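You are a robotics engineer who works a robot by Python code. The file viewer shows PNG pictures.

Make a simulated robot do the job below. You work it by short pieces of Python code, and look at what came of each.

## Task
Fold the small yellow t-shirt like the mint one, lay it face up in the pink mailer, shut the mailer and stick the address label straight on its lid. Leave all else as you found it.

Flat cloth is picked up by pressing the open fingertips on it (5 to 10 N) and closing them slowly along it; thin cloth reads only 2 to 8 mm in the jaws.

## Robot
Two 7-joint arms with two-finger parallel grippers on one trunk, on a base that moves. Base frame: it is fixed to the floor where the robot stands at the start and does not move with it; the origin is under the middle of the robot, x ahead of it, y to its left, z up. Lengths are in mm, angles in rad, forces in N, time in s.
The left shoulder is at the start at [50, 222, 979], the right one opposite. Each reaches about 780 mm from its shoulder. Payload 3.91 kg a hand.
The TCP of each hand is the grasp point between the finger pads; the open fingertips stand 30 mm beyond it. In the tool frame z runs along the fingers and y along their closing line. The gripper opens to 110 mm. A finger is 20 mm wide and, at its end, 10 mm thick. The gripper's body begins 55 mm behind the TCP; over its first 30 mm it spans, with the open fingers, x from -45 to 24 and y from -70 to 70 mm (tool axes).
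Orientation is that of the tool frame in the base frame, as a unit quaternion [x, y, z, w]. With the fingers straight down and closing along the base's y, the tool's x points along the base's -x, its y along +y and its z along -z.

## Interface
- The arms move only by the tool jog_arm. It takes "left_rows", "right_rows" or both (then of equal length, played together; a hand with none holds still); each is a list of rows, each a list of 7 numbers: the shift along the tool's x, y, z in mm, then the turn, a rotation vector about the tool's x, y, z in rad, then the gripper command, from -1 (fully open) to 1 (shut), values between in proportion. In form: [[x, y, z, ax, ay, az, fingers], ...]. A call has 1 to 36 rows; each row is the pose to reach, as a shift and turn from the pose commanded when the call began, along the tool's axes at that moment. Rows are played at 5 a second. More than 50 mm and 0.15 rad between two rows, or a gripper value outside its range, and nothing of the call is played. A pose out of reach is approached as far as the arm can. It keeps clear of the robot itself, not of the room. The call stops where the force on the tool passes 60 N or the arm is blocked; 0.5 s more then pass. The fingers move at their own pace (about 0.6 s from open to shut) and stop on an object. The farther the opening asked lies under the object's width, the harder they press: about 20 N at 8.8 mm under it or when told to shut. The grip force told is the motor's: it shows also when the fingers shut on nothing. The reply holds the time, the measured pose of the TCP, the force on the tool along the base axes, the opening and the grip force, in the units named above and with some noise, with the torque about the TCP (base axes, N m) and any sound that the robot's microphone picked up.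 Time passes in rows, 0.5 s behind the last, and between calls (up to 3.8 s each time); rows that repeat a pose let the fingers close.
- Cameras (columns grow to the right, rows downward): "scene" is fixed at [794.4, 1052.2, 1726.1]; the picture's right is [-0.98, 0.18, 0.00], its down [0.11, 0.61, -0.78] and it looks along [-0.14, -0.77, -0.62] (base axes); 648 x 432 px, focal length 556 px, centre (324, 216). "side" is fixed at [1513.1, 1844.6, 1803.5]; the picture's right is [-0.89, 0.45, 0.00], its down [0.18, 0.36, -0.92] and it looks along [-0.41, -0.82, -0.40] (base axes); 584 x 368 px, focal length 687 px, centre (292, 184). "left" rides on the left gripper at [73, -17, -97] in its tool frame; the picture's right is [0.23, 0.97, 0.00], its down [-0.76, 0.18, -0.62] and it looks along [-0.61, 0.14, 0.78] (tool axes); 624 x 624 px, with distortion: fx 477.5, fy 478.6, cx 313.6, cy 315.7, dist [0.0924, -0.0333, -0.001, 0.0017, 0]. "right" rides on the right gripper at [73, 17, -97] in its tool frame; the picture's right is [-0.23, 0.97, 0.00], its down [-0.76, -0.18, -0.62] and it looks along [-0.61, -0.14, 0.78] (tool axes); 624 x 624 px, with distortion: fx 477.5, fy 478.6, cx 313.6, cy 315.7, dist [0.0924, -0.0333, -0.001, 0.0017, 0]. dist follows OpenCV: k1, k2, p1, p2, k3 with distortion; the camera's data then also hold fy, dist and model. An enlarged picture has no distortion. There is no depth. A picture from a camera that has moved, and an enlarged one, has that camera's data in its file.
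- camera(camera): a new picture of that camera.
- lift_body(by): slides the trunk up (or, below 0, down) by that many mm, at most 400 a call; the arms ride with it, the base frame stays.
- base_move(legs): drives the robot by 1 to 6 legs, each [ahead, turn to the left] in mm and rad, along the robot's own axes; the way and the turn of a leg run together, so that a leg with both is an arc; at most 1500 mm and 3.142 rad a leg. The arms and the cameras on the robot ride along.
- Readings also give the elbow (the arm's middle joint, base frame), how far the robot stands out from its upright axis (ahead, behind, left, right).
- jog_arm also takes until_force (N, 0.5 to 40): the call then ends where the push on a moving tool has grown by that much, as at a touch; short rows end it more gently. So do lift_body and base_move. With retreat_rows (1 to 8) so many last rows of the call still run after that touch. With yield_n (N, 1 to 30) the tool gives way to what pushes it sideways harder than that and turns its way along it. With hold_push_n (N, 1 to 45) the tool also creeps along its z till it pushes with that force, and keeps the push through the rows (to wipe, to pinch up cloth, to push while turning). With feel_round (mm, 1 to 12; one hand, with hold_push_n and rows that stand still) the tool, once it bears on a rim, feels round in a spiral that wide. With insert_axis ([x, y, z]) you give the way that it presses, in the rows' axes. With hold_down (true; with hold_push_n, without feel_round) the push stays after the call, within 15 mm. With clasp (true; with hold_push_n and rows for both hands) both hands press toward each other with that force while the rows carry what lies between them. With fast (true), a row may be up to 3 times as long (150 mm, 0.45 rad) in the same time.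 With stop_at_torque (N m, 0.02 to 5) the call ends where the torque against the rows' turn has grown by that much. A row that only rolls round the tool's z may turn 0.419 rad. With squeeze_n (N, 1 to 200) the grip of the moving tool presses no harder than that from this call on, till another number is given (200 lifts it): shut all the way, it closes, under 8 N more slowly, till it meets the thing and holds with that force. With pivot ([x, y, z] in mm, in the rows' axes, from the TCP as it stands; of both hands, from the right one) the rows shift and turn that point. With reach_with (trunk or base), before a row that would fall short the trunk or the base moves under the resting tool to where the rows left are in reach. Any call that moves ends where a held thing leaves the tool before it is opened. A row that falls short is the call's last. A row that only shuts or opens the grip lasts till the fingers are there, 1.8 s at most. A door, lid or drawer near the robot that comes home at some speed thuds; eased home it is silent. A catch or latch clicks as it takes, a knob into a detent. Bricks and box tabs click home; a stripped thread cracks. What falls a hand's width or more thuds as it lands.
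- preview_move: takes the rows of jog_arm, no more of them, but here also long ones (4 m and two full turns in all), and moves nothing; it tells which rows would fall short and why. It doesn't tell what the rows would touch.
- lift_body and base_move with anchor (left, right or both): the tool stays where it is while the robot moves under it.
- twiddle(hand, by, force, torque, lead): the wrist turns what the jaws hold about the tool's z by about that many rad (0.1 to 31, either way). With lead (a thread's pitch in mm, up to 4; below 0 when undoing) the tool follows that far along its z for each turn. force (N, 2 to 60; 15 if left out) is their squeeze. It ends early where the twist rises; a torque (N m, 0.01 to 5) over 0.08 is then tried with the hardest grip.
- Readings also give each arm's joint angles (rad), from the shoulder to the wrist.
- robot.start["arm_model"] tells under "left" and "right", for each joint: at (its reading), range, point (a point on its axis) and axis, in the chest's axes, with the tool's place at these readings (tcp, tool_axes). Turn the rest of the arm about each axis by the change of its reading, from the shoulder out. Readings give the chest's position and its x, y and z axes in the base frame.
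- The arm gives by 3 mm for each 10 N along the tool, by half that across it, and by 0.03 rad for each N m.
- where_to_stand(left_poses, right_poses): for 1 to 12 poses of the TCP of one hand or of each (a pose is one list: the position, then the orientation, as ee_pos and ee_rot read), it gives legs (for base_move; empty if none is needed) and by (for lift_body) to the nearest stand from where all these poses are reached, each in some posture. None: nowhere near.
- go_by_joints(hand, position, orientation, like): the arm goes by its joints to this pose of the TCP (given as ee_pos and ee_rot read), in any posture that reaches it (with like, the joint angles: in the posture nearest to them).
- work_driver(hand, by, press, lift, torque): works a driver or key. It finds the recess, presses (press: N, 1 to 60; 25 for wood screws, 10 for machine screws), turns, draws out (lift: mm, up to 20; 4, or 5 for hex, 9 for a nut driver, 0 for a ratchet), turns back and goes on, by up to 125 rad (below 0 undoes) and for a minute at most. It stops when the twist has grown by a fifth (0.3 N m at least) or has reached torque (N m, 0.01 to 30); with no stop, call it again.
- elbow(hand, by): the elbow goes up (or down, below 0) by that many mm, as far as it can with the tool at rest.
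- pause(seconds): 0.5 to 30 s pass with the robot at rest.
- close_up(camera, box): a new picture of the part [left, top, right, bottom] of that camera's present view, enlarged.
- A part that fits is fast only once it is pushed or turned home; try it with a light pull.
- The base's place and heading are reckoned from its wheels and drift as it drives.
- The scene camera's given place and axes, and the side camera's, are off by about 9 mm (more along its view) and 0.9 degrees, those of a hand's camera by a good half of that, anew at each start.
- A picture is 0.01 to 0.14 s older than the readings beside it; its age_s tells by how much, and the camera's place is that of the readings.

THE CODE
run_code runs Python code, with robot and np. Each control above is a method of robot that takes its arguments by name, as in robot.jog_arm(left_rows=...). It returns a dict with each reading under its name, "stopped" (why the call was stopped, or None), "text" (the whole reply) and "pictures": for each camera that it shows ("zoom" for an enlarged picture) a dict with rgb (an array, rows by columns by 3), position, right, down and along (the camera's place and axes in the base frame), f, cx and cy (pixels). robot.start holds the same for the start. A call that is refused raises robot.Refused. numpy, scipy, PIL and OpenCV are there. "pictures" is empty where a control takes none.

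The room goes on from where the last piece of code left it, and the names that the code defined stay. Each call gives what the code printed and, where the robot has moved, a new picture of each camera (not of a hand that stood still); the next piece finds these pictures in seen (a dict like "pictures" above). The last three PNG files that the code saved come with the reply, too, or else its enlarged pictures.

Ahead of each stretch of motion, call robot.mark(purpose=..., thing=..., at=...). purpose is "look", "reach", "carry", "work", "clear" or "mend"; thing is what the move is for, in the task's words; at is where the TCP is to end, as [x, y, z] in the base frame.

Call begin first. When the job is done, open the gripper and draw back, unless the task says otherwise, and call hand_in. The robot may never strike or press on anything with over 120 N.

Request:
begin()

```text
The code runs in /workdir/runs/start0.
time: 0.0
left_ee_pos: [360.6, 183.0, 1103.5]
left_ee_rot: [0.0, 1.0, 0.001, 0.0]
left_wrist_force: [0.0, 0.0, 0.0]
left_torque: [0.0, 0.0, 0.0]
left_grip_width: 110.1
left_gripper_force: 0.0
left_joint angles: [2.745, 0.588, -2.136, 1.566, 2.477, -1.803, 0.801]
left_elbow: [159.0, 373.0, 1212.0]
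right_ee_pos: [379.8, -136.4, 1102.7]
right_ee_rot: [0.0, 1.0, 0.0, 0.001]
right_wrist_force: [0.0, 0.0, 0.0]
right_torque: [0.0, 0.0, 0.0]
right_grip_width: 110.1
right_gripper_force: 0.0
right_joint angles: [2.67, 0.449, -2.093, 1.461, 2.499, -1.768, 0.838]
right_elbow: [184.0, -336.0, 1220.0]
trunk travel left (down, up): [-221.0, 261.0]
robot x, y, heading: [-2.2, -0.1, -0.006]
stands out: [430.0, 290.0, 450.0, 410.0]
chest position: [-0.0, 0.0, 979.3]
chest axes: [[1.0, 0.0, 0.0], [0.0, 1.0, 0.0], [0.0, 0.0, 1.0]]
at 0 s; pictures: scene, right, left, side
```

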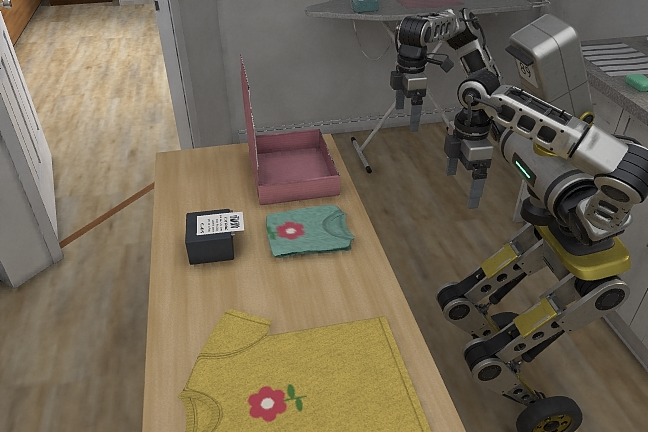

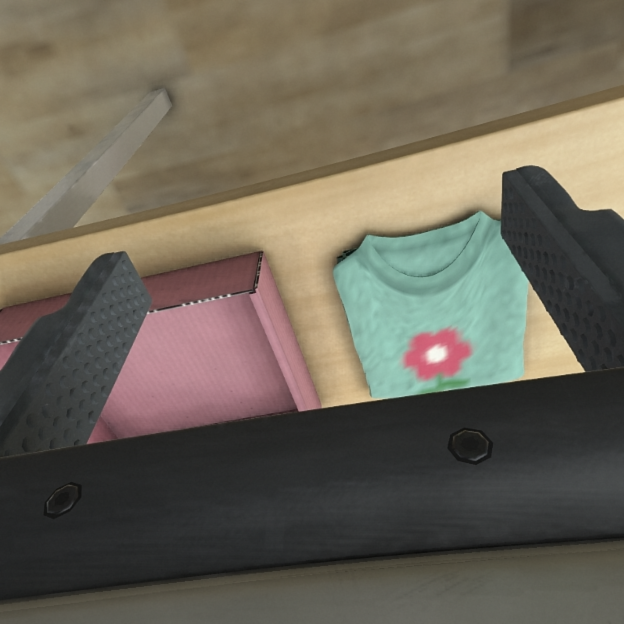

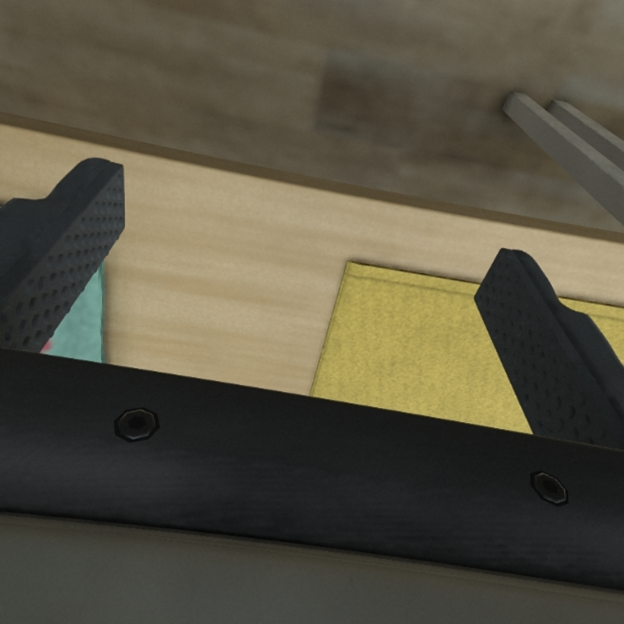

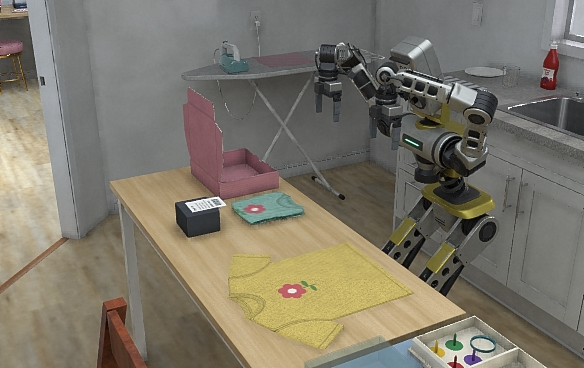

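```python
from PIL import Image
import cv2, json
print(robot.start.keys())
for k,v in robot.start['pictures'].items():
    print(k,{a:(b if a!='rgb' else b.shape) for a,b in v.items()})
print(robot.start['arm_model'])
def save(p,name,scale=1):
    im=Image.fromarray(np.asarray(p['rgb']).astype(np.uint8))
    if scale!=1: im=im.resize((int(im.width*scale),int(im.height*scale)),Image.LANCZOS)
    im.save(name)
r=robot.close_up(camera='scene',box=[170,40,380,280]); z1=r['pictures']['zoom']; print({a:(b if a!='rgb' else b.shape) for a,b in z1.items()})
r=robot.close_up(camera='side',box=[160,75,320,245]); z2=r['pictures']['zoom']
r=robot.close_up(camera='side',box=[210,220,430,365]); z3=r['pictures']['zoom']
```

```text
dict_keys(['stopped', 'text', 'time', 'left_ee_pos', 'left_ee_rot', 'left_wrist_force', 'left_torque', 'left_grip_width', 'left_gripper_force', 'left_joint angles', 'left_elbow', 'right_ee_pos', 'right_ee_rot', 'right_wrist_force', 'right_torque', 'right_grip_width', 'right_gripper_force', 'right_joint angles', 'right_elbow', 'trunk travel left (down, up)', 'robot x, y, heading', 'stands out', 'chest position', 'chest axes', 'pictures', 'arm_model'])
scene {'position': array([ 794.4, 1052.2, 1726.1]), 'right': array([-0.9833,  0.1818,  0.    ]), 'down': array([ 0.1129,  0.6106, -0.7838]), 'along': array([-0.1425, -0.7708, -0.621 ]), 'f': 556.1, 'cx': 324.0, 'cy': 216.0, 'age_s': 0.032, 'rgb': (432, 648, 3)}
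right {'position': array([ 306.7, -118.8, 1199.7]), 'right': array([2.278e-01, 9.737e-01, 2.000e-04]), 'down': array([ 0.7606, -0.1781,  0.6242]), 'along': array([ 0.6079, -0.1421, -0.7813]), 'f': 477.5, 'cx': 313.6, 'cy': 315.7, 'fy': 478.6, 'dist': array([ 0.0924, -0.0333, -0.001 ,  0.0017,  0.    ]), 'model': 'radial', 'age_s': 0.045, 'rgb': (624, 624, 3)}
left {'position': array([ 288.4,  166.9, 1200.7]), 'right': array([-0.2276,  0.9738,  0.0014]), 'down': array([0.7612, 0.177 , 0.6238]), 'along': array([ 0.6072,  0.1431, -0.7815]), 'f': 477.5, 'cx': 313.6, 'cy': 315.7, 'fy': 478.6, 'dist': array([ 0.0924, -0.0333, -0.001 ,  0.0017,  0.    ]), 'model': 'radial', 'age_s': 0.018, 'rgb': (624, 624, 3)}
side {'position': array([1513.1, 1844.6, 1803.5]), 'right': array([-0.8929,  0.4502,  0.    ]), 'down': array([ 0.1796,  0.3562, -0.917 ]), 'along': array([-0.4129, -0.8188, -0.3989]), 'f': 686.7, 'cx': 292.0, 'cy': 184.0, 'age_s': 0.035, 'rgb': (368, 584, 3)}
{'left': {'at': [2.74505, 0.5873, -2.13646, 1.56539, 2.4761, -1.80223, 0.80198], 'range': [[-1.15192, 2.96706], [-0.40143, 2.56563], [-2.56563, 2.56563], [0.03491, 2.51327], [-2.86234, 2.86234], [-2.00713, 2.00713], [-3.00197, 3.00197]], 'point': [[50.0, 157.8, 0.0], [50.0, 222.2, 0.0], [78.7, 271.7, 68.5], [159.2, 373.1, 233.0], [227.9, 319.8, 269.4], [360.5, 182.7, 314.2], [360.5, 182.8, 259.2]], 'axis': [[0.0, -1.0, 0.0], [-0.9224, 0.0, 0.3863], [-0.3216, -0.5542, -0.7678], [0.664, 0.4461, -0.6001], [-0.6768, 0.6997, -0.2287], [-0.7186, -0.6954, -0.0012], [-0.0004, -0.0014, 1.0]], 'slides': [False, False, False, False, False, False, False], 'tcp': [360.5, 183.0, 124.2], 'tool_axes': [[-1.0, -0.0002, -0.0004], [-0.0002, 1.0, 0.0014], [0.0004, 0.0014, -1.0]]}, 'right': {'at': [2.67105, 0.44907, -2.09282, 1.46136,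 2.49966, -1.76784, 0.83828], 'range': [[-1.15192, 2.96706], [-0.40143, 2.56563], [-2.56563, 2.56563], [0.03491, 2.51327], [-2.86234, 2.86234], [-2.00713, 2.00713], [-3.00197, 3.00197]], 'point': [[50.0, -157.8, 0.0], [50.0, -222.2, 0.0], [86.5, -261.0, 71.7], [183.8, -335.8, 241.1], [251.1, -279.0, 274.9], [379.6, -136.3, 313.4], [379.6, -136.3, 258.4]], 'axis': [[0.0, -1.0, 0.0], [0.8913, 0.0, -0.4534], [0.4084, -0.4342, 0.8029], [-0.6744, 0.4492, 0.586], [0.656, 0.7287, 0.1963], [0.743, -0.6693, 0.0013], [0.0014, -0.0004, -1.0]], 'slides': [False, False, False, False, False, False, False], 'tcp': [379.8, -136.4, 123.4], 'tool_axes': [[-1.0, 0.0008, -0.0014], [0.0008, 1.0, -0.0004], [0.0014, -0.0004, -1.0]]}}
{'position': array([ 794.4, 1052.2, 1726.1]), 'right': array([-0.9833,  0.1818,  0.    ]), 'down': array([ 0.1129,  0.6106, -0.7838]), 'along': array([-0.1425, -0.7708, -0.621 ]), 'f': 1000.9, 'cx': 412.2, 'cy': 316.8, 'age_s': 0.032, 'rgb': (432, 648, 3)}
at 0 s; pictures: 002_zoom.png, 003_zoom.png, 004_zoom.png
```

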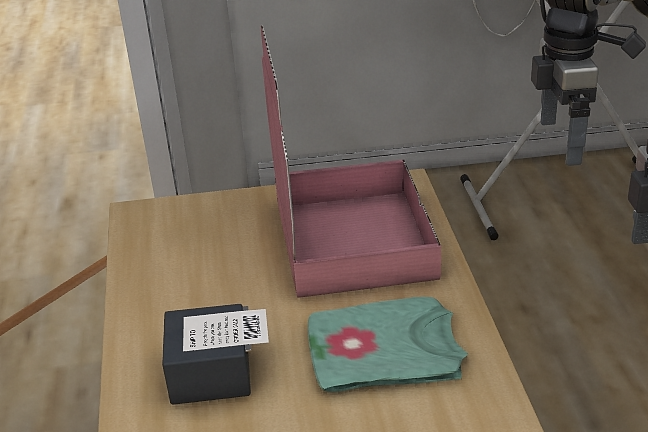

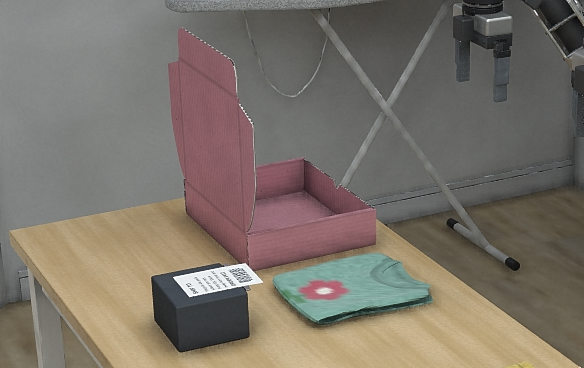

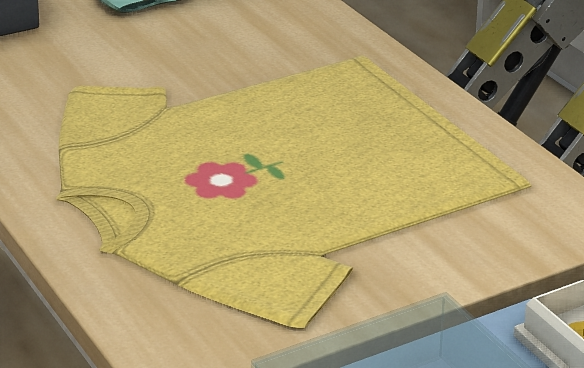

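```python
def zoom(cam,box,name=None,scale=1.6):
    r=robot.close_up(camera=cam,box=box); p=r['pictures']['zoom']
    if name: save(p,name,scale)
    return p
m1=zoom('scene',[255,190,363,262],'m1.png')
m2=zoom('side',[222,180,319,241],'m2.png')
m3=zoom('right',[320,190,550,420],'m3.png')
```

```text
at 0 s; pictures: m1.png, m2.png, m3.png
```

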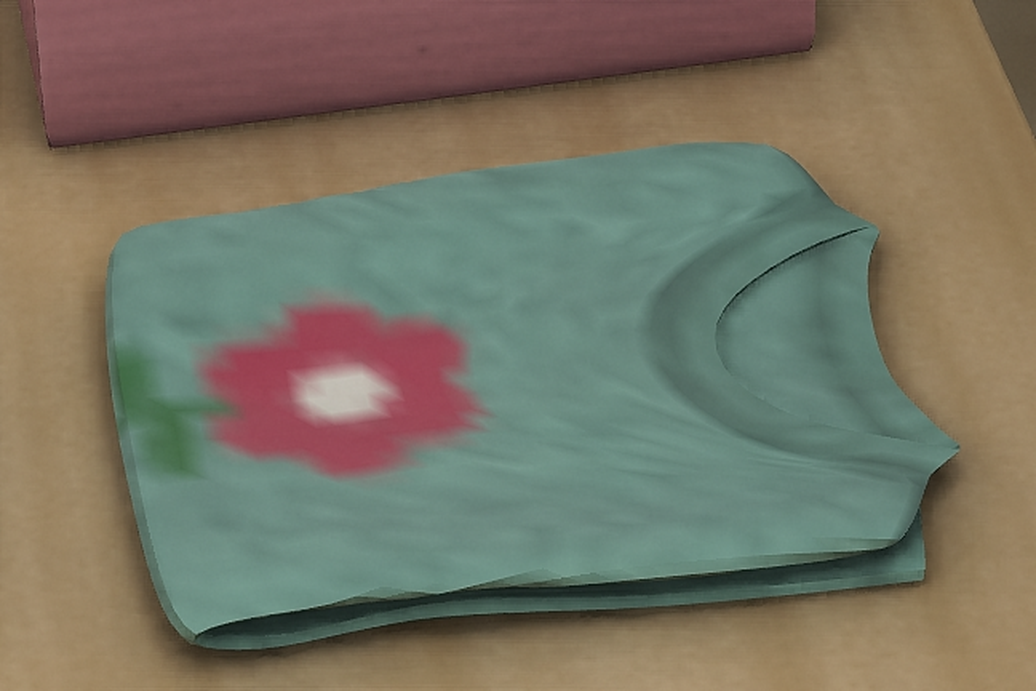

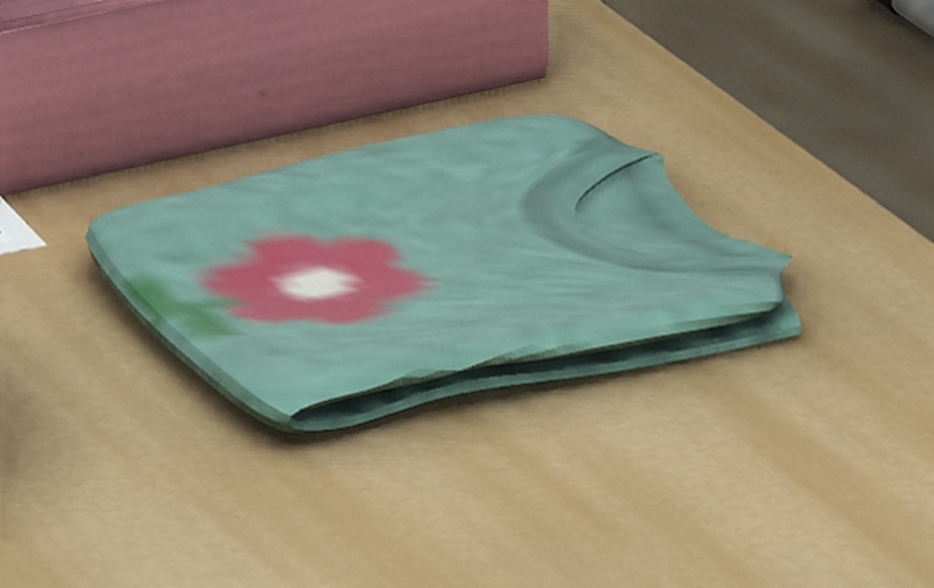

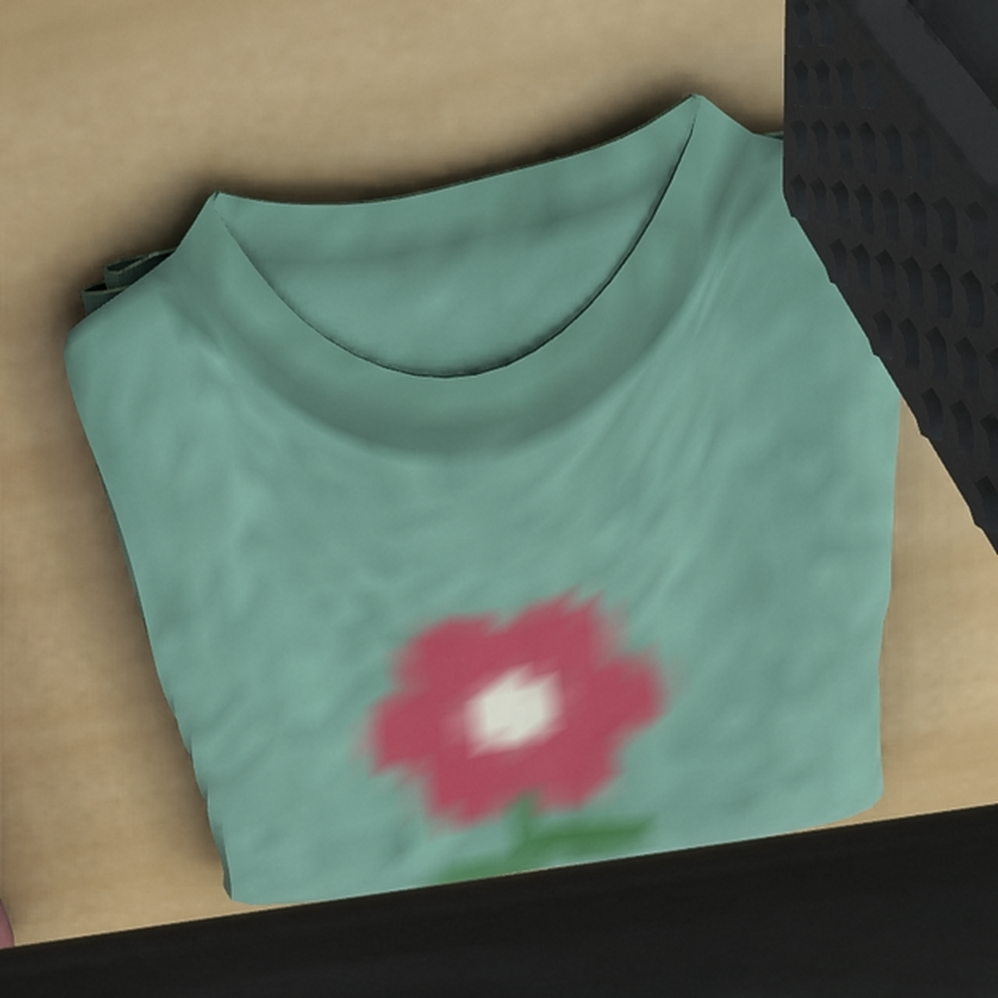

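```python
from scipy.spatial.transform import Rotation as Rot
from scipy.optimize import least_squares
np.set_printoptions(precision=1,suppress=True,linewidth=160)
def ray(p,u,v):
    fx=p['f']; fy=p.get('fy',fx)
    if p.get('dist') is not None and 'dist' in p:
        K=np.array([[fx,0,p['cx']],[0,fy,p['cy']],[0,0,1.]])
        x,y=cv2.undistortPoints(np.array([[[u,v]]],float),K,np.array(p['dist']))[0,0]
    else:
        x=(u-p['cx'])/fx; y=(v-p['cy'])/fy
    d=np.array(p['along'])+x*np.array(p['right'])+y*np.array(p['down'])
    return np.array(p['position'],float),d/np.linalg.norm(d)
def onz(p,u,v,z):
    o,d=ray(p,u,v); return o+d*(z-o[2])/d[2]
def proj(p,X):
    X=np.atleast_2d(np.array(X,float))-np.array(p['position'])
    z=X@np.array(p['along']); x=X@np.array(p['right'])/z; y=X@np.array(p['down'])/z
    if 'dist' in p and p['dist'] is not None:
        k1,k2,p1,p2,k3=p['dist']; r2=x*x+y*y; c=1+k1*r2+k2*r2**2+k3*r2**3
        x,y=x*c+2*p1*x*y+p2*(r2+2*x*x), y*c+p1*(r2+2*y*y)+2*p2*x*y
    return np.stack([p['cx']+p['f']*x,p['cy']+p.get('fy',p['f'])*y],1)
def tri(obs):
    A=np.zeros((3,3));b=np.zeros(3);rs=[]
    for p,u,v in obs:
        o,d=ray(p,u,v);M=np.eye(3)-np.outer(d,d);A+=M;b+=M@o;rs.append((o,M))
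    X=np.linalg.solve(A,b)
    return X,[round(float(np.linalg.norm(M@(X-o))),1) for o,M in rs]
S=robot.start['pictures']
s=1.6
print('collar R', tri([(m1,879/s,231/s),(m2,662/s,156/s),(m3,216/s,192/s)]))
print('collar L', tri([(m1,959/s,448/s),(m2,791/s,258/s),(m3,696/s,95/s)]))
print('flower', tri([(m1,345/s,394/s),(m2,315/s,283/s),(m3,515/s,709/s)]))
print('hem corner', tri([(S['left'],348,261),(S['scene'],385,317),(z3,360,56)]))
b1=zoom('scene',[225,45,365,210],'b1.png',2)
b2=zoom('side',[170,80,290,205],'b2.png',2)
b3=zoom('right',[0,220,330,450],'b3.png',1.6)
```

```text
collar R (array([ 526.6, -114.4,  798.3]), [14.3, 5.3, 9.3])
collar L (array([526.4, -14.1, 799.9]), [13.3, 5.0, 8.8])
flower (array([686.5, -63.7, 804.6]), [15.0, 4.9, 10.1])
hem corner (array([521.4, 262. , 797.1]), [6.5, 12.0, 5.6])
at 0 s; pictures: b1.png, b2.png, b3.png
```

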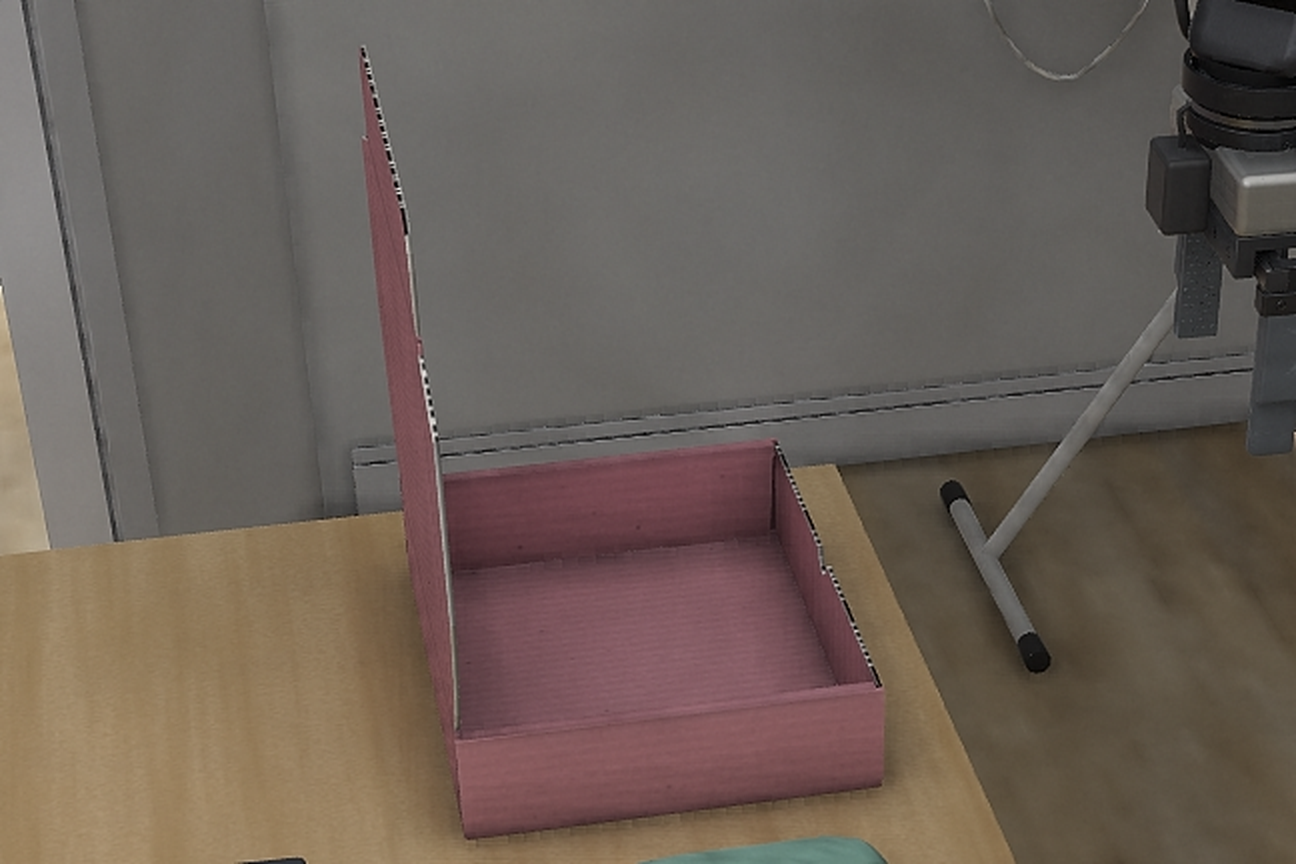

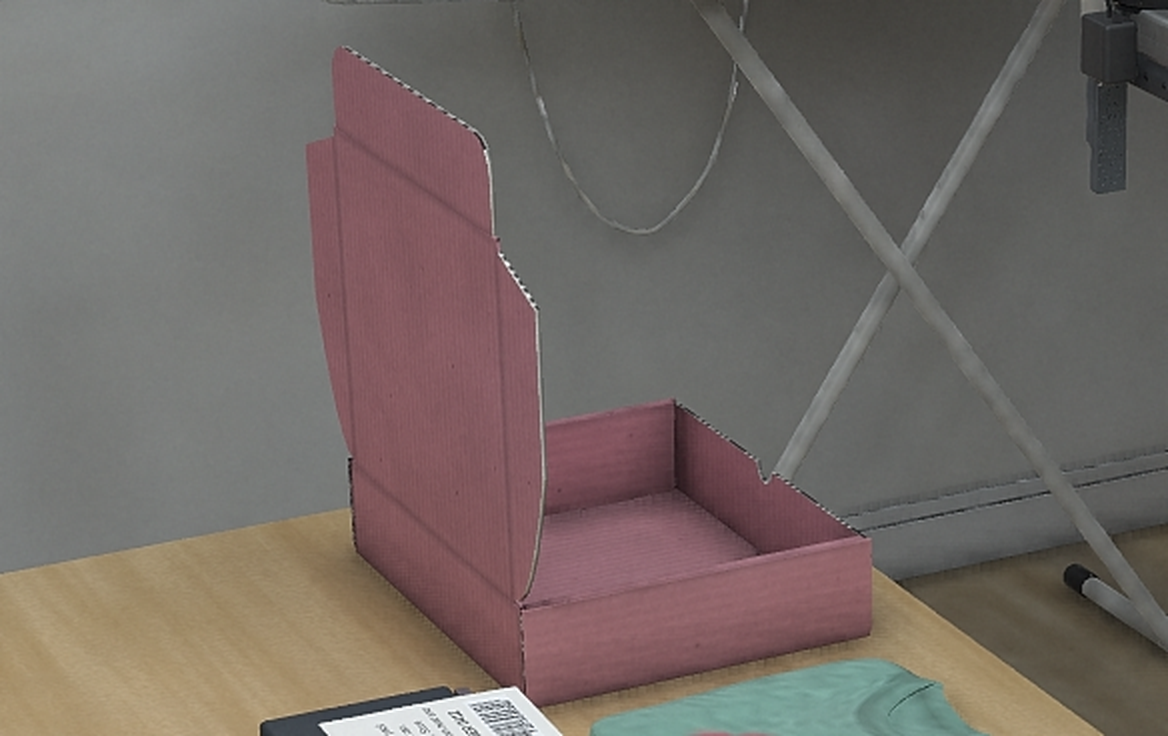

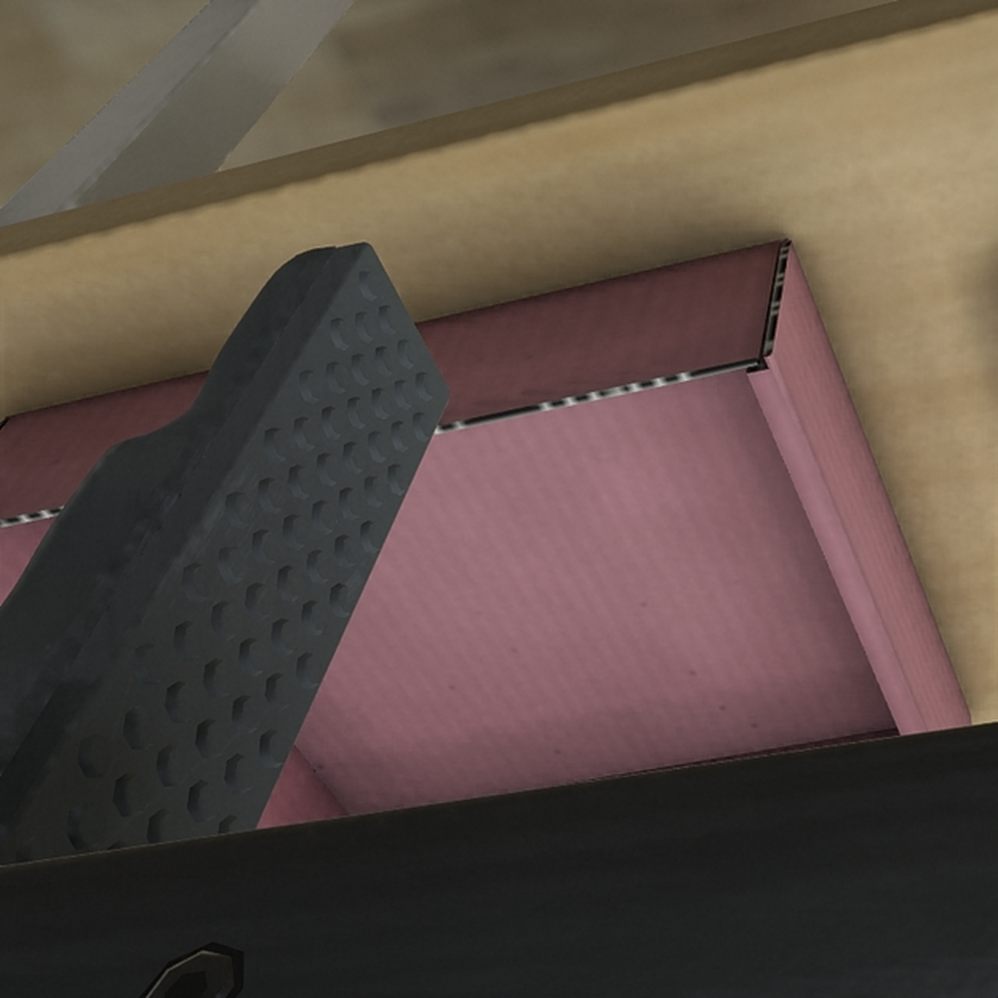

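```python
g1=zoom('scene',[380,80,500,215],'g1.png',2)
g2=zoom('side',[305,80,415,165],'g2.png',2)
for p,n in((g1,'g1.png'),(g2,'g2.png')):
    im=cv2.imread(n)
    for h in('left','right'):
        P=np.array(robot.start[h+'_ee_pos'])
        for sy in(-1,1):
            for dx in(-10,10):
                for dy in (55,65):
                    u,v=proj(p,P+[dx,sy*dy,-30])[0]*2
                    cv2.circle(im,(int(u),int(v)),2,(0,0,255),-1)
    cv2.imwrite(n,im)
l1=zoom('scene',[175,195,265,270],'l1.png',2)
```

```text
at 0 s; pictures: g1.png, g2.png, l1.png
```

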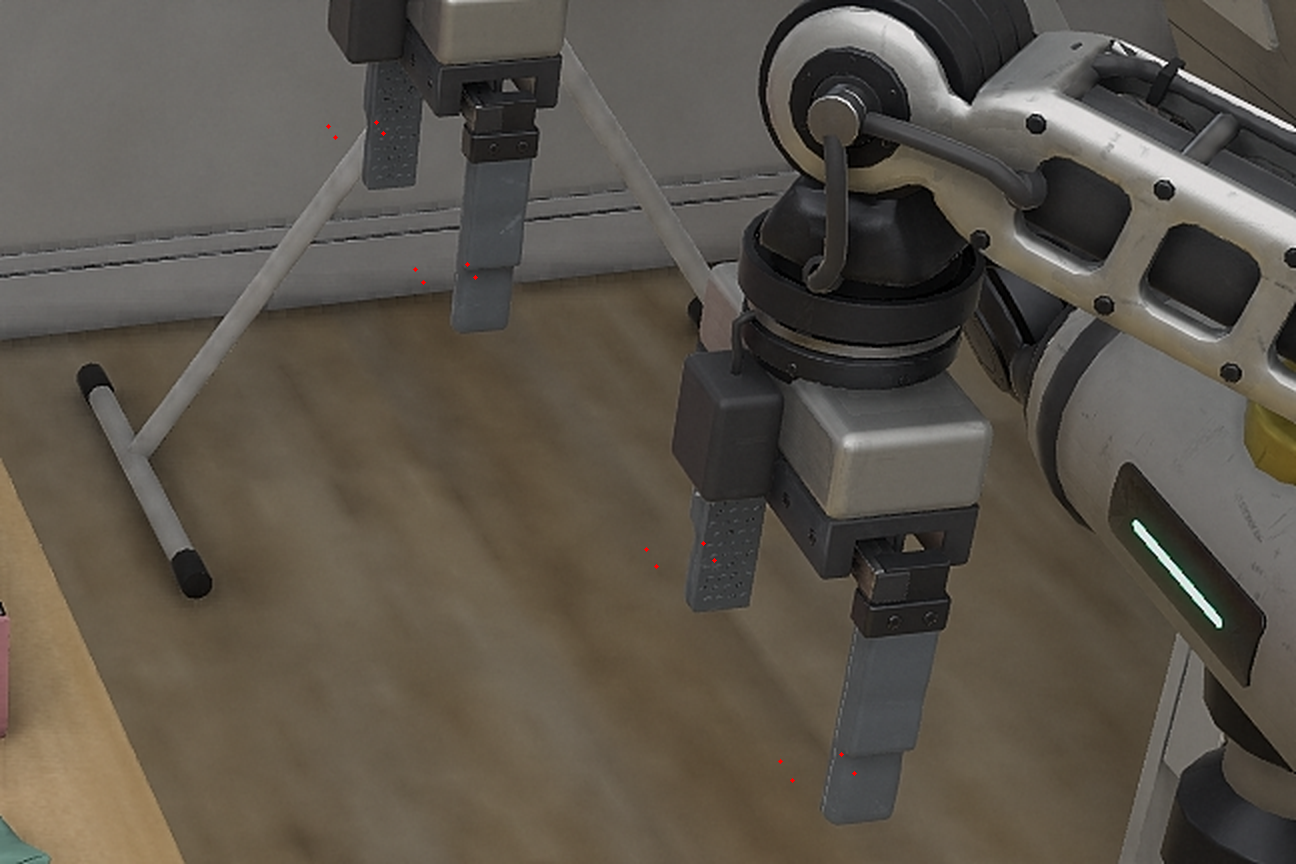

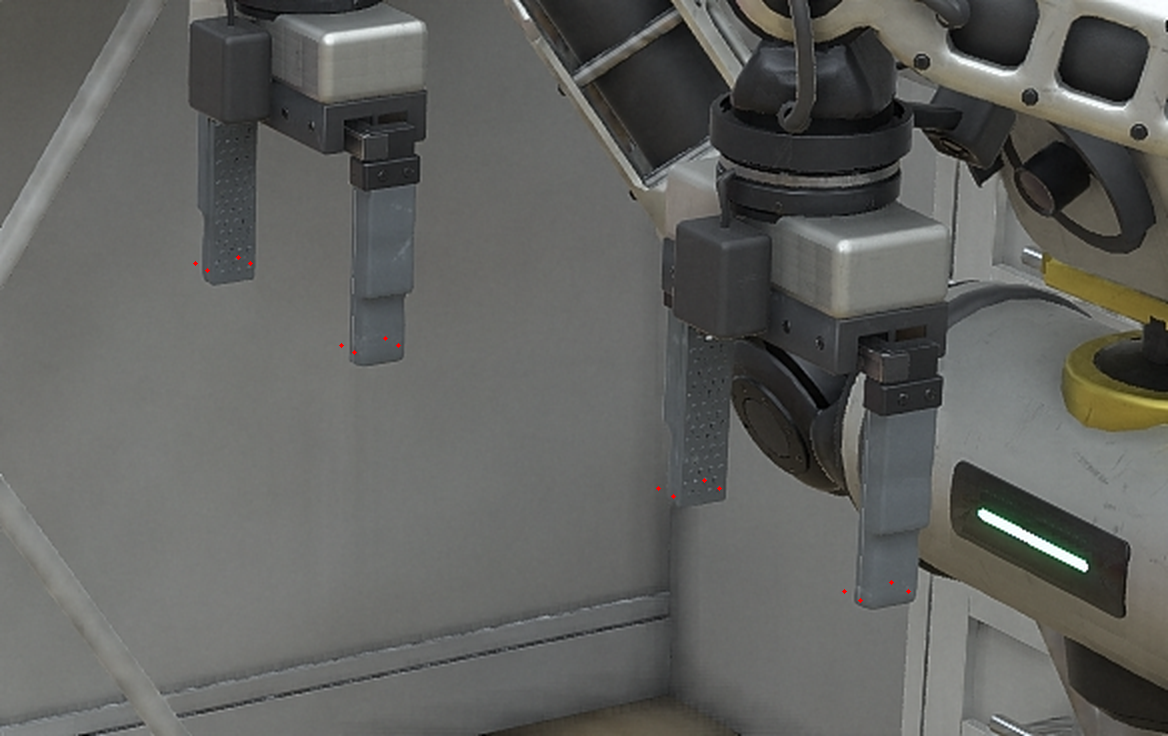

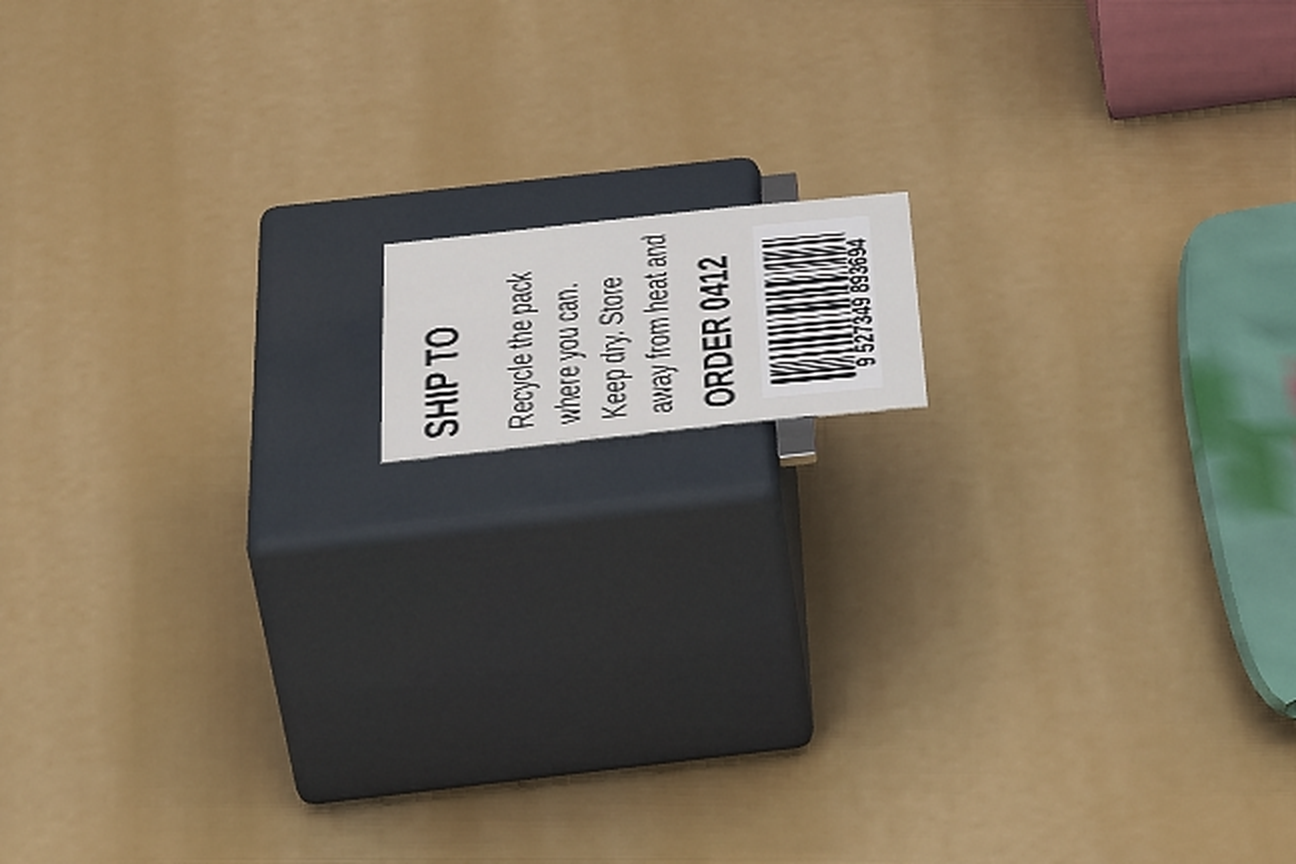

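```python
l2=zoom('side',[165,185,255,242],'l2.png',2)
y1=zoom('scene',[170,295,440,432],'y1.png',2)
y2=zoom('side',[215,228,425,360],'y2.png',2)
```

```text
at 0 s; pictures: l2.png, y1.png, y2.png
```

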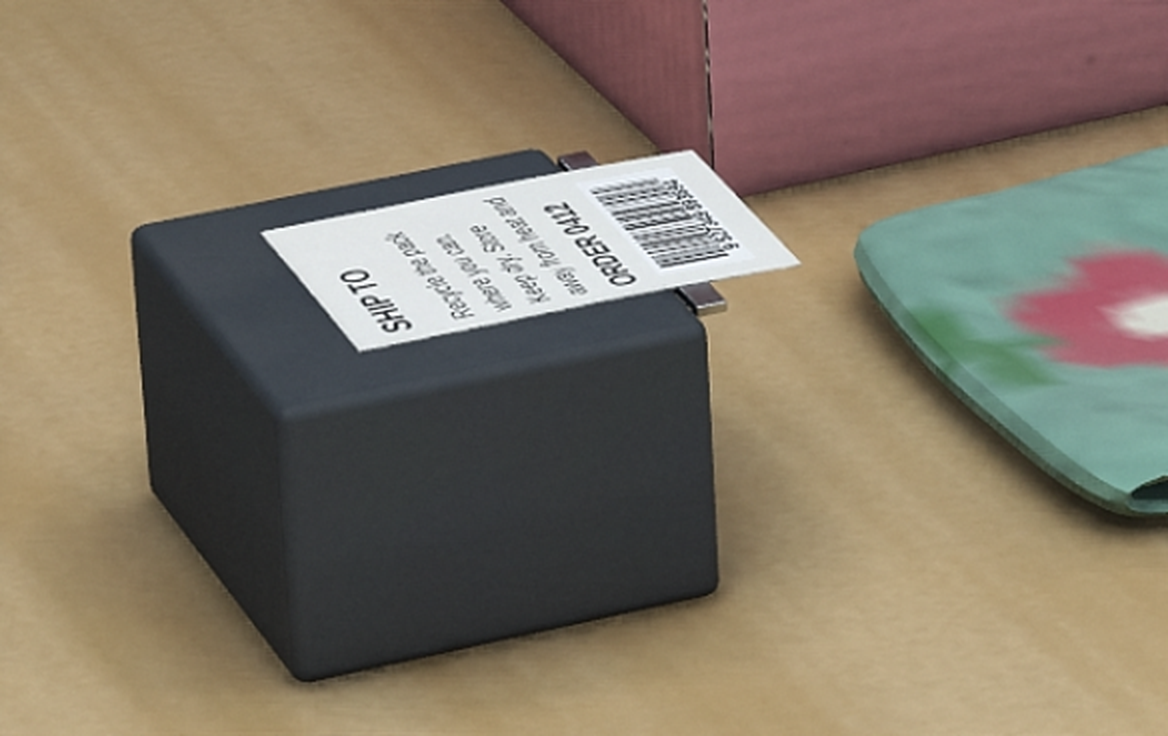

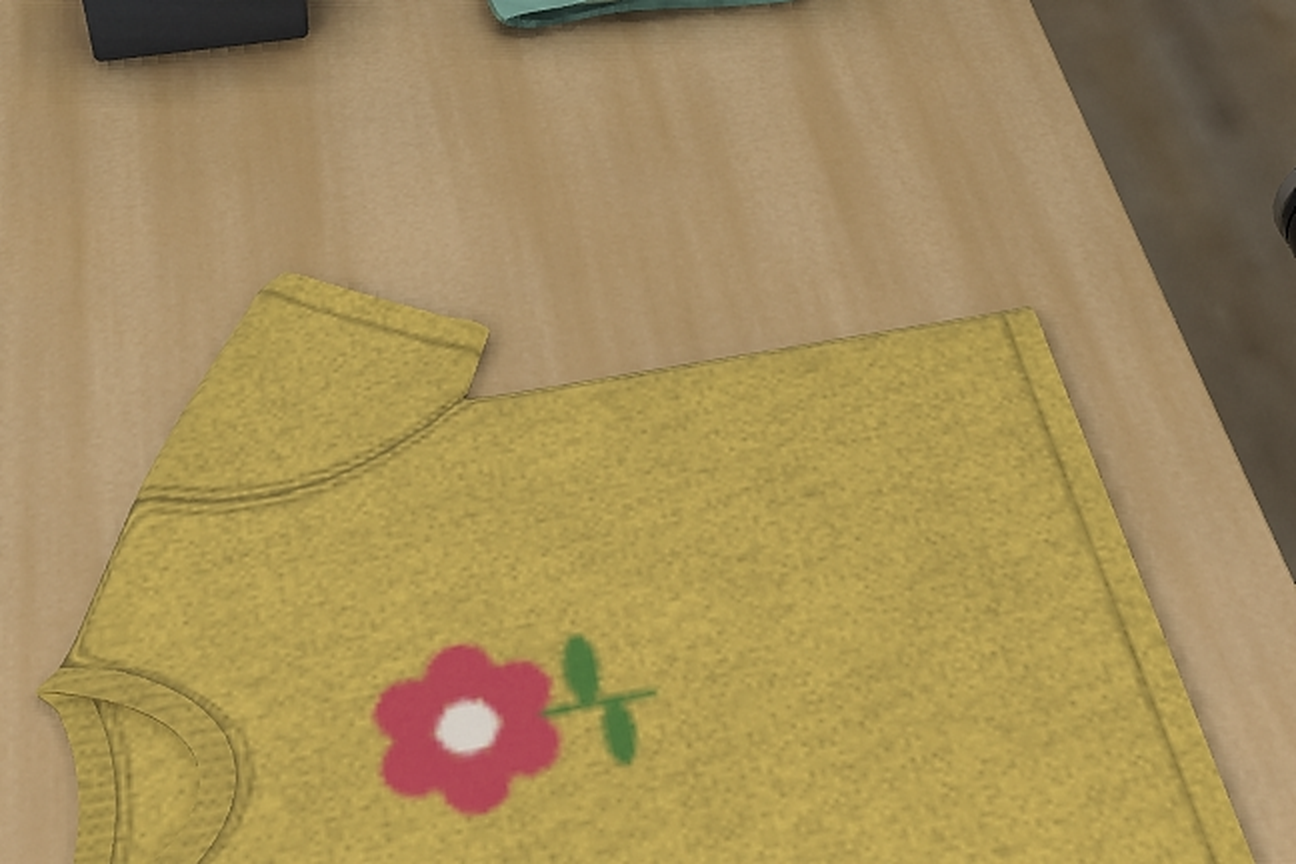

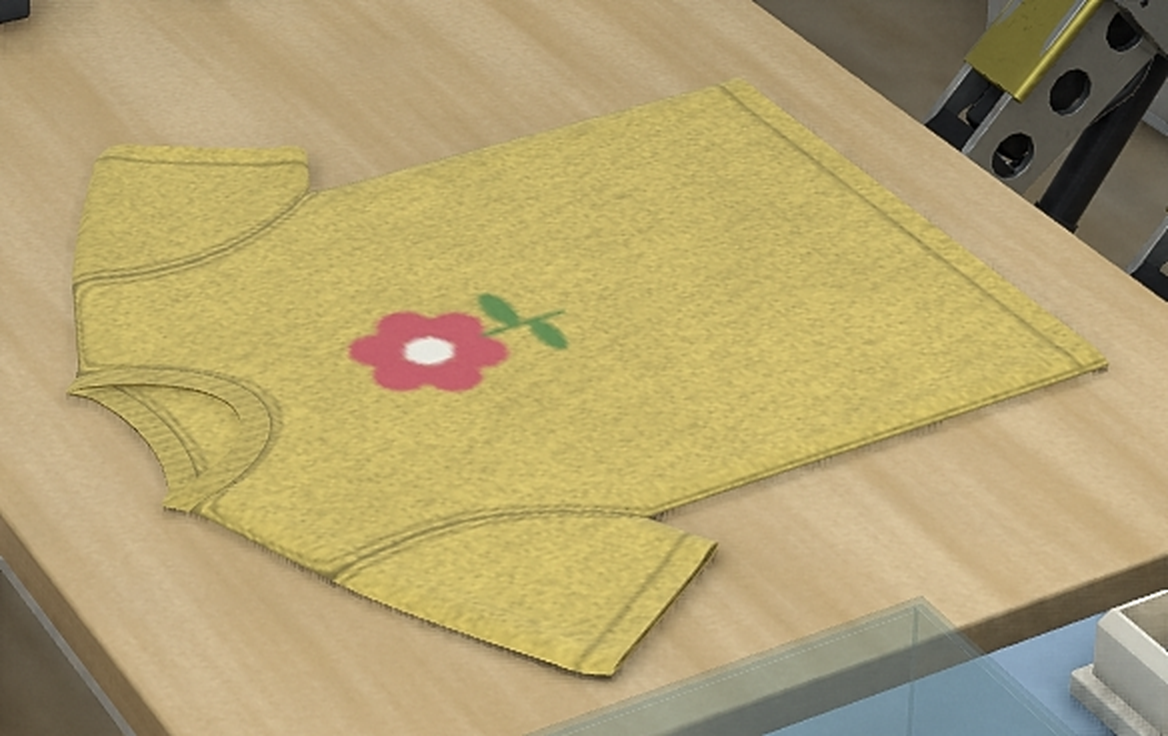

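```python
def corr(p,c):
    q=dict(p); R=Rot.from_rotvec(c[3:]).as_matrix()
    q['position']=np.array(p['position'])+c[:3]
    for k in('right','down','along'): q[k]=R@np.array(p[k])
    return q
def corr_hand(p,c):
    # c in camera frame
    B=np.stack([p['right'],p['down'],p['along']],1)
    return corr(p,np.r_[B@c[:3],B@c[3:]])
def fix(cam,p,C=None):
    C=C or CAL
    return corr(p,C[cam]) if cam in('scene','side') else corr_hand(p,C[cam])
LP=np.array(robot.start['left_ee_pos']);RP=np.array(robot.start['right_ee_pos'])
known=[('scene',g1,392/2,188/2,RP+[0,-55,-30]),('scene',g1,483/2,331/2,RP+[0,64,-30]),('scene',g1,722/2,609/2,LP+[0,-55,-30]),('scene',g1,860/2,822/2,LP+[0,64,-30]),
('side',g2,231/2,282/2,RP+[0,-55,-30]),('side',g2,380/2,363/2,RP+[0,64,-30]),('side',g2,701/2,503/2,LP+[0,-55,-30]),('side',g2,890/2,606/2,LP+[0,64,-30])]
def o(cam,p,u,v,s): return (cam,p,u/s,v/s)
pts={
'mcR':[o('scene',m1,879,231,1.6),o('side',m2,662,156,1.6),o('right',m3,216,192,1.6)],
'mcL':[o('scene',m1,959,448,1.6),o('side',m2,791,258,1.6),o('right',m3,696,95,1.6)],
'mfl':[o('scene',m1,345,394,1.6),o('side',m2,315,283,1.6),o('right',m3,515,709,1.6)],
'hemR':[o('left',S['left'],348,261,1),o('scene',y1,1031,307,2),o('side',y2,738,78,2)],
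'yfl':[o('scene',y1,467,727,2),o('side',y2,429,351,2)],
'ystem':[o('scene',y1,656,692,2),o('side',y2,565,312,2)],
'ypitR':[o('scene',y1,469,400,2),o('side',y2,310,194,2)],
'ycolR':[o('scene',y1,38,691,2),o('side',y2,68,392,2)],
'yshR':[o('scene',y1,137,499,2),o('side',y2,73,285,2)],
'lab1':[o('scene',l1,384,244,2),o('side',l2,261,232,2)],
'lab2':[o('scene',l1,381,463,2),o('side',l2,359,351,2)],
'lab3':[o('scene',l1,928,406,2),o('side',l2,801,264,2)],
'lab4':[o('scene',l1,907,192,2),o('side',l2,693,150,2)],
'bFLb':[o('scene',b1,882,785,2),o('side',b2,871,634,2),o('right',b3,791,240,1.6)],
'bFLt':[o('scene',b1,884,686,2),o('side',b2,872,538,2),o('right',b3,771,357,1.6)],
'bBLb':[o('scene',b1,466,838,2),o('side',b2,526,708,2)],
'bBLt':[o('scene',b1,457,741,2),o('side',b2,523,608,2)],
'bFRt':[o('scene',b1,777,440,2),o('side',b2,676,400,2)],
'bFRin':[o('scene',b1,774,530,2),o('side',b2,676,487,2)],
'tabFar':[o('scene',z1,110,202,1),o('side',z2,10,230,1)],
'lidTR':[o('scene',b1,363,46,2),o('side',b2,344,46,2)],
}
names=list(pts)
cams=['scene','side','left','right']
def unpack(x):
    C={c:np.r_[x[6*i:6*i+3],x[6*i+3:6*i+6]*1e-3] for i,c in enumerate(cams)}
    return C,x[24:].reshape(-1,3)
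def res(x):
    C,X=unpack(x); r=[]
    for c in cams:
        sp,sr=(6,.010) if c in('scene','side') else (3.5,.006)
        r+=list(C[c][:3]/sp)+list(C[c][3:]/sr)
    def e(cam,p,u,v,P,sig):
        oo,d=ray(fix(cam,p,C),u,v); w=P-oo; return list((w-d*(w@d))/sig)
    for cam,p,u,v,P in known: r+=e(cam,p,u,v,P,1.2)
    for n,P in zip(names,X):
        for cam,p,u,v in pts[n]: r+=e(cam,p,u,v,P,0.8)
    I={n:P for n,P in zip(names,X)}
    zt=I['tabFar'][2]
    r+=[(I['bFLb'][2]-zt)/1,(I['bBLb'][2]-zt)/1]+[(I[k][2]-zt-4)/2 for k in('hemR','yfl','ystem','ypitR','yshR')]
    r+=[(I['lab1'][2]-I['lab2'][2])/.5,(I['bFLt'][2]-I['bFRt'][2])/1]
    return np.array(r)
x0=np.r_[np.zeros(24),np.concatenate([tri([(p,u,v) for c,p,u,v in pts[n]])[0] for n in names])]
sol=least_squares(res,x0); CAL,X=unpack(sol.x)
print(sol.cost)
for c in cams: print(c,CAL[c][:3],CAL[c][3:]*1e3)
for n,P in zip(names,X): print(n,P,tri([(fix(c,p),u,v) for c,p,u,v in pts[n]])[1])
```

```text
11.163114764780252
scene [8.1 3.4 5.4] [-13.   -2.3   2.8]
side [-1.7 -3.   0.2] [-3.1 -2.2 -0.2]
left [-0.9  0.6  0.1] [-0.9 -1.3 -0.1]
right [ 0.1  0.4 -0.3] [ 0.2  0.6 -0.6]
mcR [ 530.5 -119.3  808. ] [0.3, 0.4, 0.2]
mcL [529.8 -20.  808.9] [0.2, 0.1, 0.1]
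mfl [690.5 -68.8 813.1] [0.7, 0.6, 0.1]
hemR [524.1 255.3 804.8] [0.1, 0.7, 0.6]
yfl [801.7 427.9 805.4] [0.3, 0.3]
ystem [725.7 425.6 804.9] [0.4, 0.4]
ypitR [785.3 259.7 802.3] [0.5, 0.5]
ycolR [969.6 378.8 803.4] [0.3, 0.3]
yshR [930.6 289.2 803.4] [0.0, 0.0]
lab1 [922.4 -92.9 876.4] [0.1, 0.1]
lab2 [923.2 -16.9 876.4] [0.1, 0.1]
lab3 [809.3 -16.3 875.2] [0.2, 0.2]
lab4 [808.7 -91.6 875.6] [0.1, 0.1]
bFLb [ 528.8 -220.2  800.9] [0.1, 0.1, 0.1]
bFLt [ 527.9 -220.3  865.2] [0.8, 0.7, 0.1]
bBLb [ 758.2 -214.2  801. ] [0.5, 0.5]
bBLt [ 758.5 -209.5  867.5] [0.6, 0.6]
bFRt [ 537.9 -498.5  864.9] [0.4, 0.4]
bFRin [ 540.6 -496.9  803.2] [0.1, 0.1]
tabFar [1062.3 -561.8  800.8] [0.2, 0.2]
lidTR [ 764.9 -458.3 1145.6] [0.2, 0.2]
at 0 s; pictures: none, as the robot has not moved
```

```python
ZT=801.
def ortho(cam,p,z,xr,yr,name=None,res=1.0,grid=50,fixed=False):
    q=p if fixed else fix(cam,p)
    # image: up=+x, left=+y
    xs=np.arange(xr[1],xr[0],-res); ys=np.arange(yr[1],yr[0],-res)
    Xg,Yg=np.meshgrid(xs,ys,indexing='ij')
    P=np.stack([Xg.ravel(),Yg.ravel(),np.full(Xg.size,z)],1)
    uv=proj(q,P).reshape(len(xs),len(ys),2).astype(np.float32)
    im=cv2.remap(np.asarray(p['rgb']).astype(np.uint8),uv[...,0],uv[...,1],cv2.INTER_CUBIC)
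    im=np.ascontiguousarray(im)
    if grid:
        ov=im.copy()
        for x in range(int(np.ceil(xr[0]/grid)*grid),int(xr[1]),grid):
            r_=int(round((xr[1]-x)/res)); cv2.line(ov,(0,r_),(im.shape[1],r_),(0,0,255),1)
        for y in range(int(np.ceil(yr[0]/grid)*grid),int(yr[1]),grid):
            c_=int(round((yr[1]-y)/res)); cv2.line(ov,(c_,0),(c_,im.shape[0]),(0,0,255),1)
        im=cv2.addWeighted(ov,.3,im,.7,0)
        for x in range(int(np.ceil(xr[0]/grid)*grid),int(xr[1]),grid):
            cv2.putText(im,str(x),(2,int((xr[1]-x)/res)-2),0,.4,(255,255,255),1)
        for y in range(int(np.ceil(yr[0]/grid)*grid),int(yr[1]),grid):
            cv2.putText(im,str(y),(int((yr[1]-y)/res)+2,12),0,.4,(255,255,255),1)
    if name: Image.fromarray(im).save(name)
    return im
ortho('side',S['side'],ZT,(380,1150),(-650,1000),'o1.png',res=1.2,grid=100)
ortho('side',y2,804,(450,1080),(130,730),'o2.png',res=.7)
q=fix('side',y2)
for n,(u,v) in dict(hemR=(738,78),hemL=(1108,366),pitR=(310,194),pitL=(657,516),slR_low=(305,148),slR_up=(108,146),slL_low=(717,544),slL_up=(612,675),shR=(73,285),shL=(335,581),colR=(68,392),colL=(165,508),fl=(429,351)).items():
    print(n,onz(q,u/2,v/2,804))
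q=fix('scene',m1)
for n,(u,v) in dict(a=(112,240),b=(195,640),c=(770,146),d=(900,545)).items(): print(n,onz(q,u/1.6,v/1.6,812))
print(onz(q,923/1.6,580/1.6,802))
q=fix('side',S['side'])
for u,v in[(110,181),(243,368),(465,317),(275,178)]: print(onz(q,u,v,ZT))
q=fix('scene',S['scene'])
for u,v in[(156,152),(143,431),(330,134),(465,431)]: print(onz(q,u,v,ZT))
```

```text
hemR [523.2 254.8 804. ]
hemL [515.7 586.5 804. ]
pitR [787.4 262.6 804. ]
pitL [771.  595.9 804. ]
slR_low [769.  217.2 804. ]
slR_up [861.7 167.3 804. ]
slL_low [757.9 626.8 804. ]
slL_up [845.9 688.  804. ]
shR [931.3 290.6 804. ]
shL [921.6 574.3 804. ]
colR [969.8 380.  804. ]
colL [966.3 489.1 804. ]
fl [800.4 426.  804. ]
a [ 745.6 -149.8  812. ]
b [741.3  23.  812. ]
c [ 554.2 -159.1  812. ]
d [554.9  19.9 812. ]
[549.2  23.5 802. ]
[1060.5 -563.1  801. ]
[1043.7  660.2  801. ]
[463.1 730.5 801. ]
[ 502. -308.  801.]
[1063.1 -563.1  801. ]
[1031.1  440.5  801. ]
[ 489.8 -573.5  801. ]
[453.2 547.4 801. ]
at 0 s; pictures: o1.png, o2.png
```

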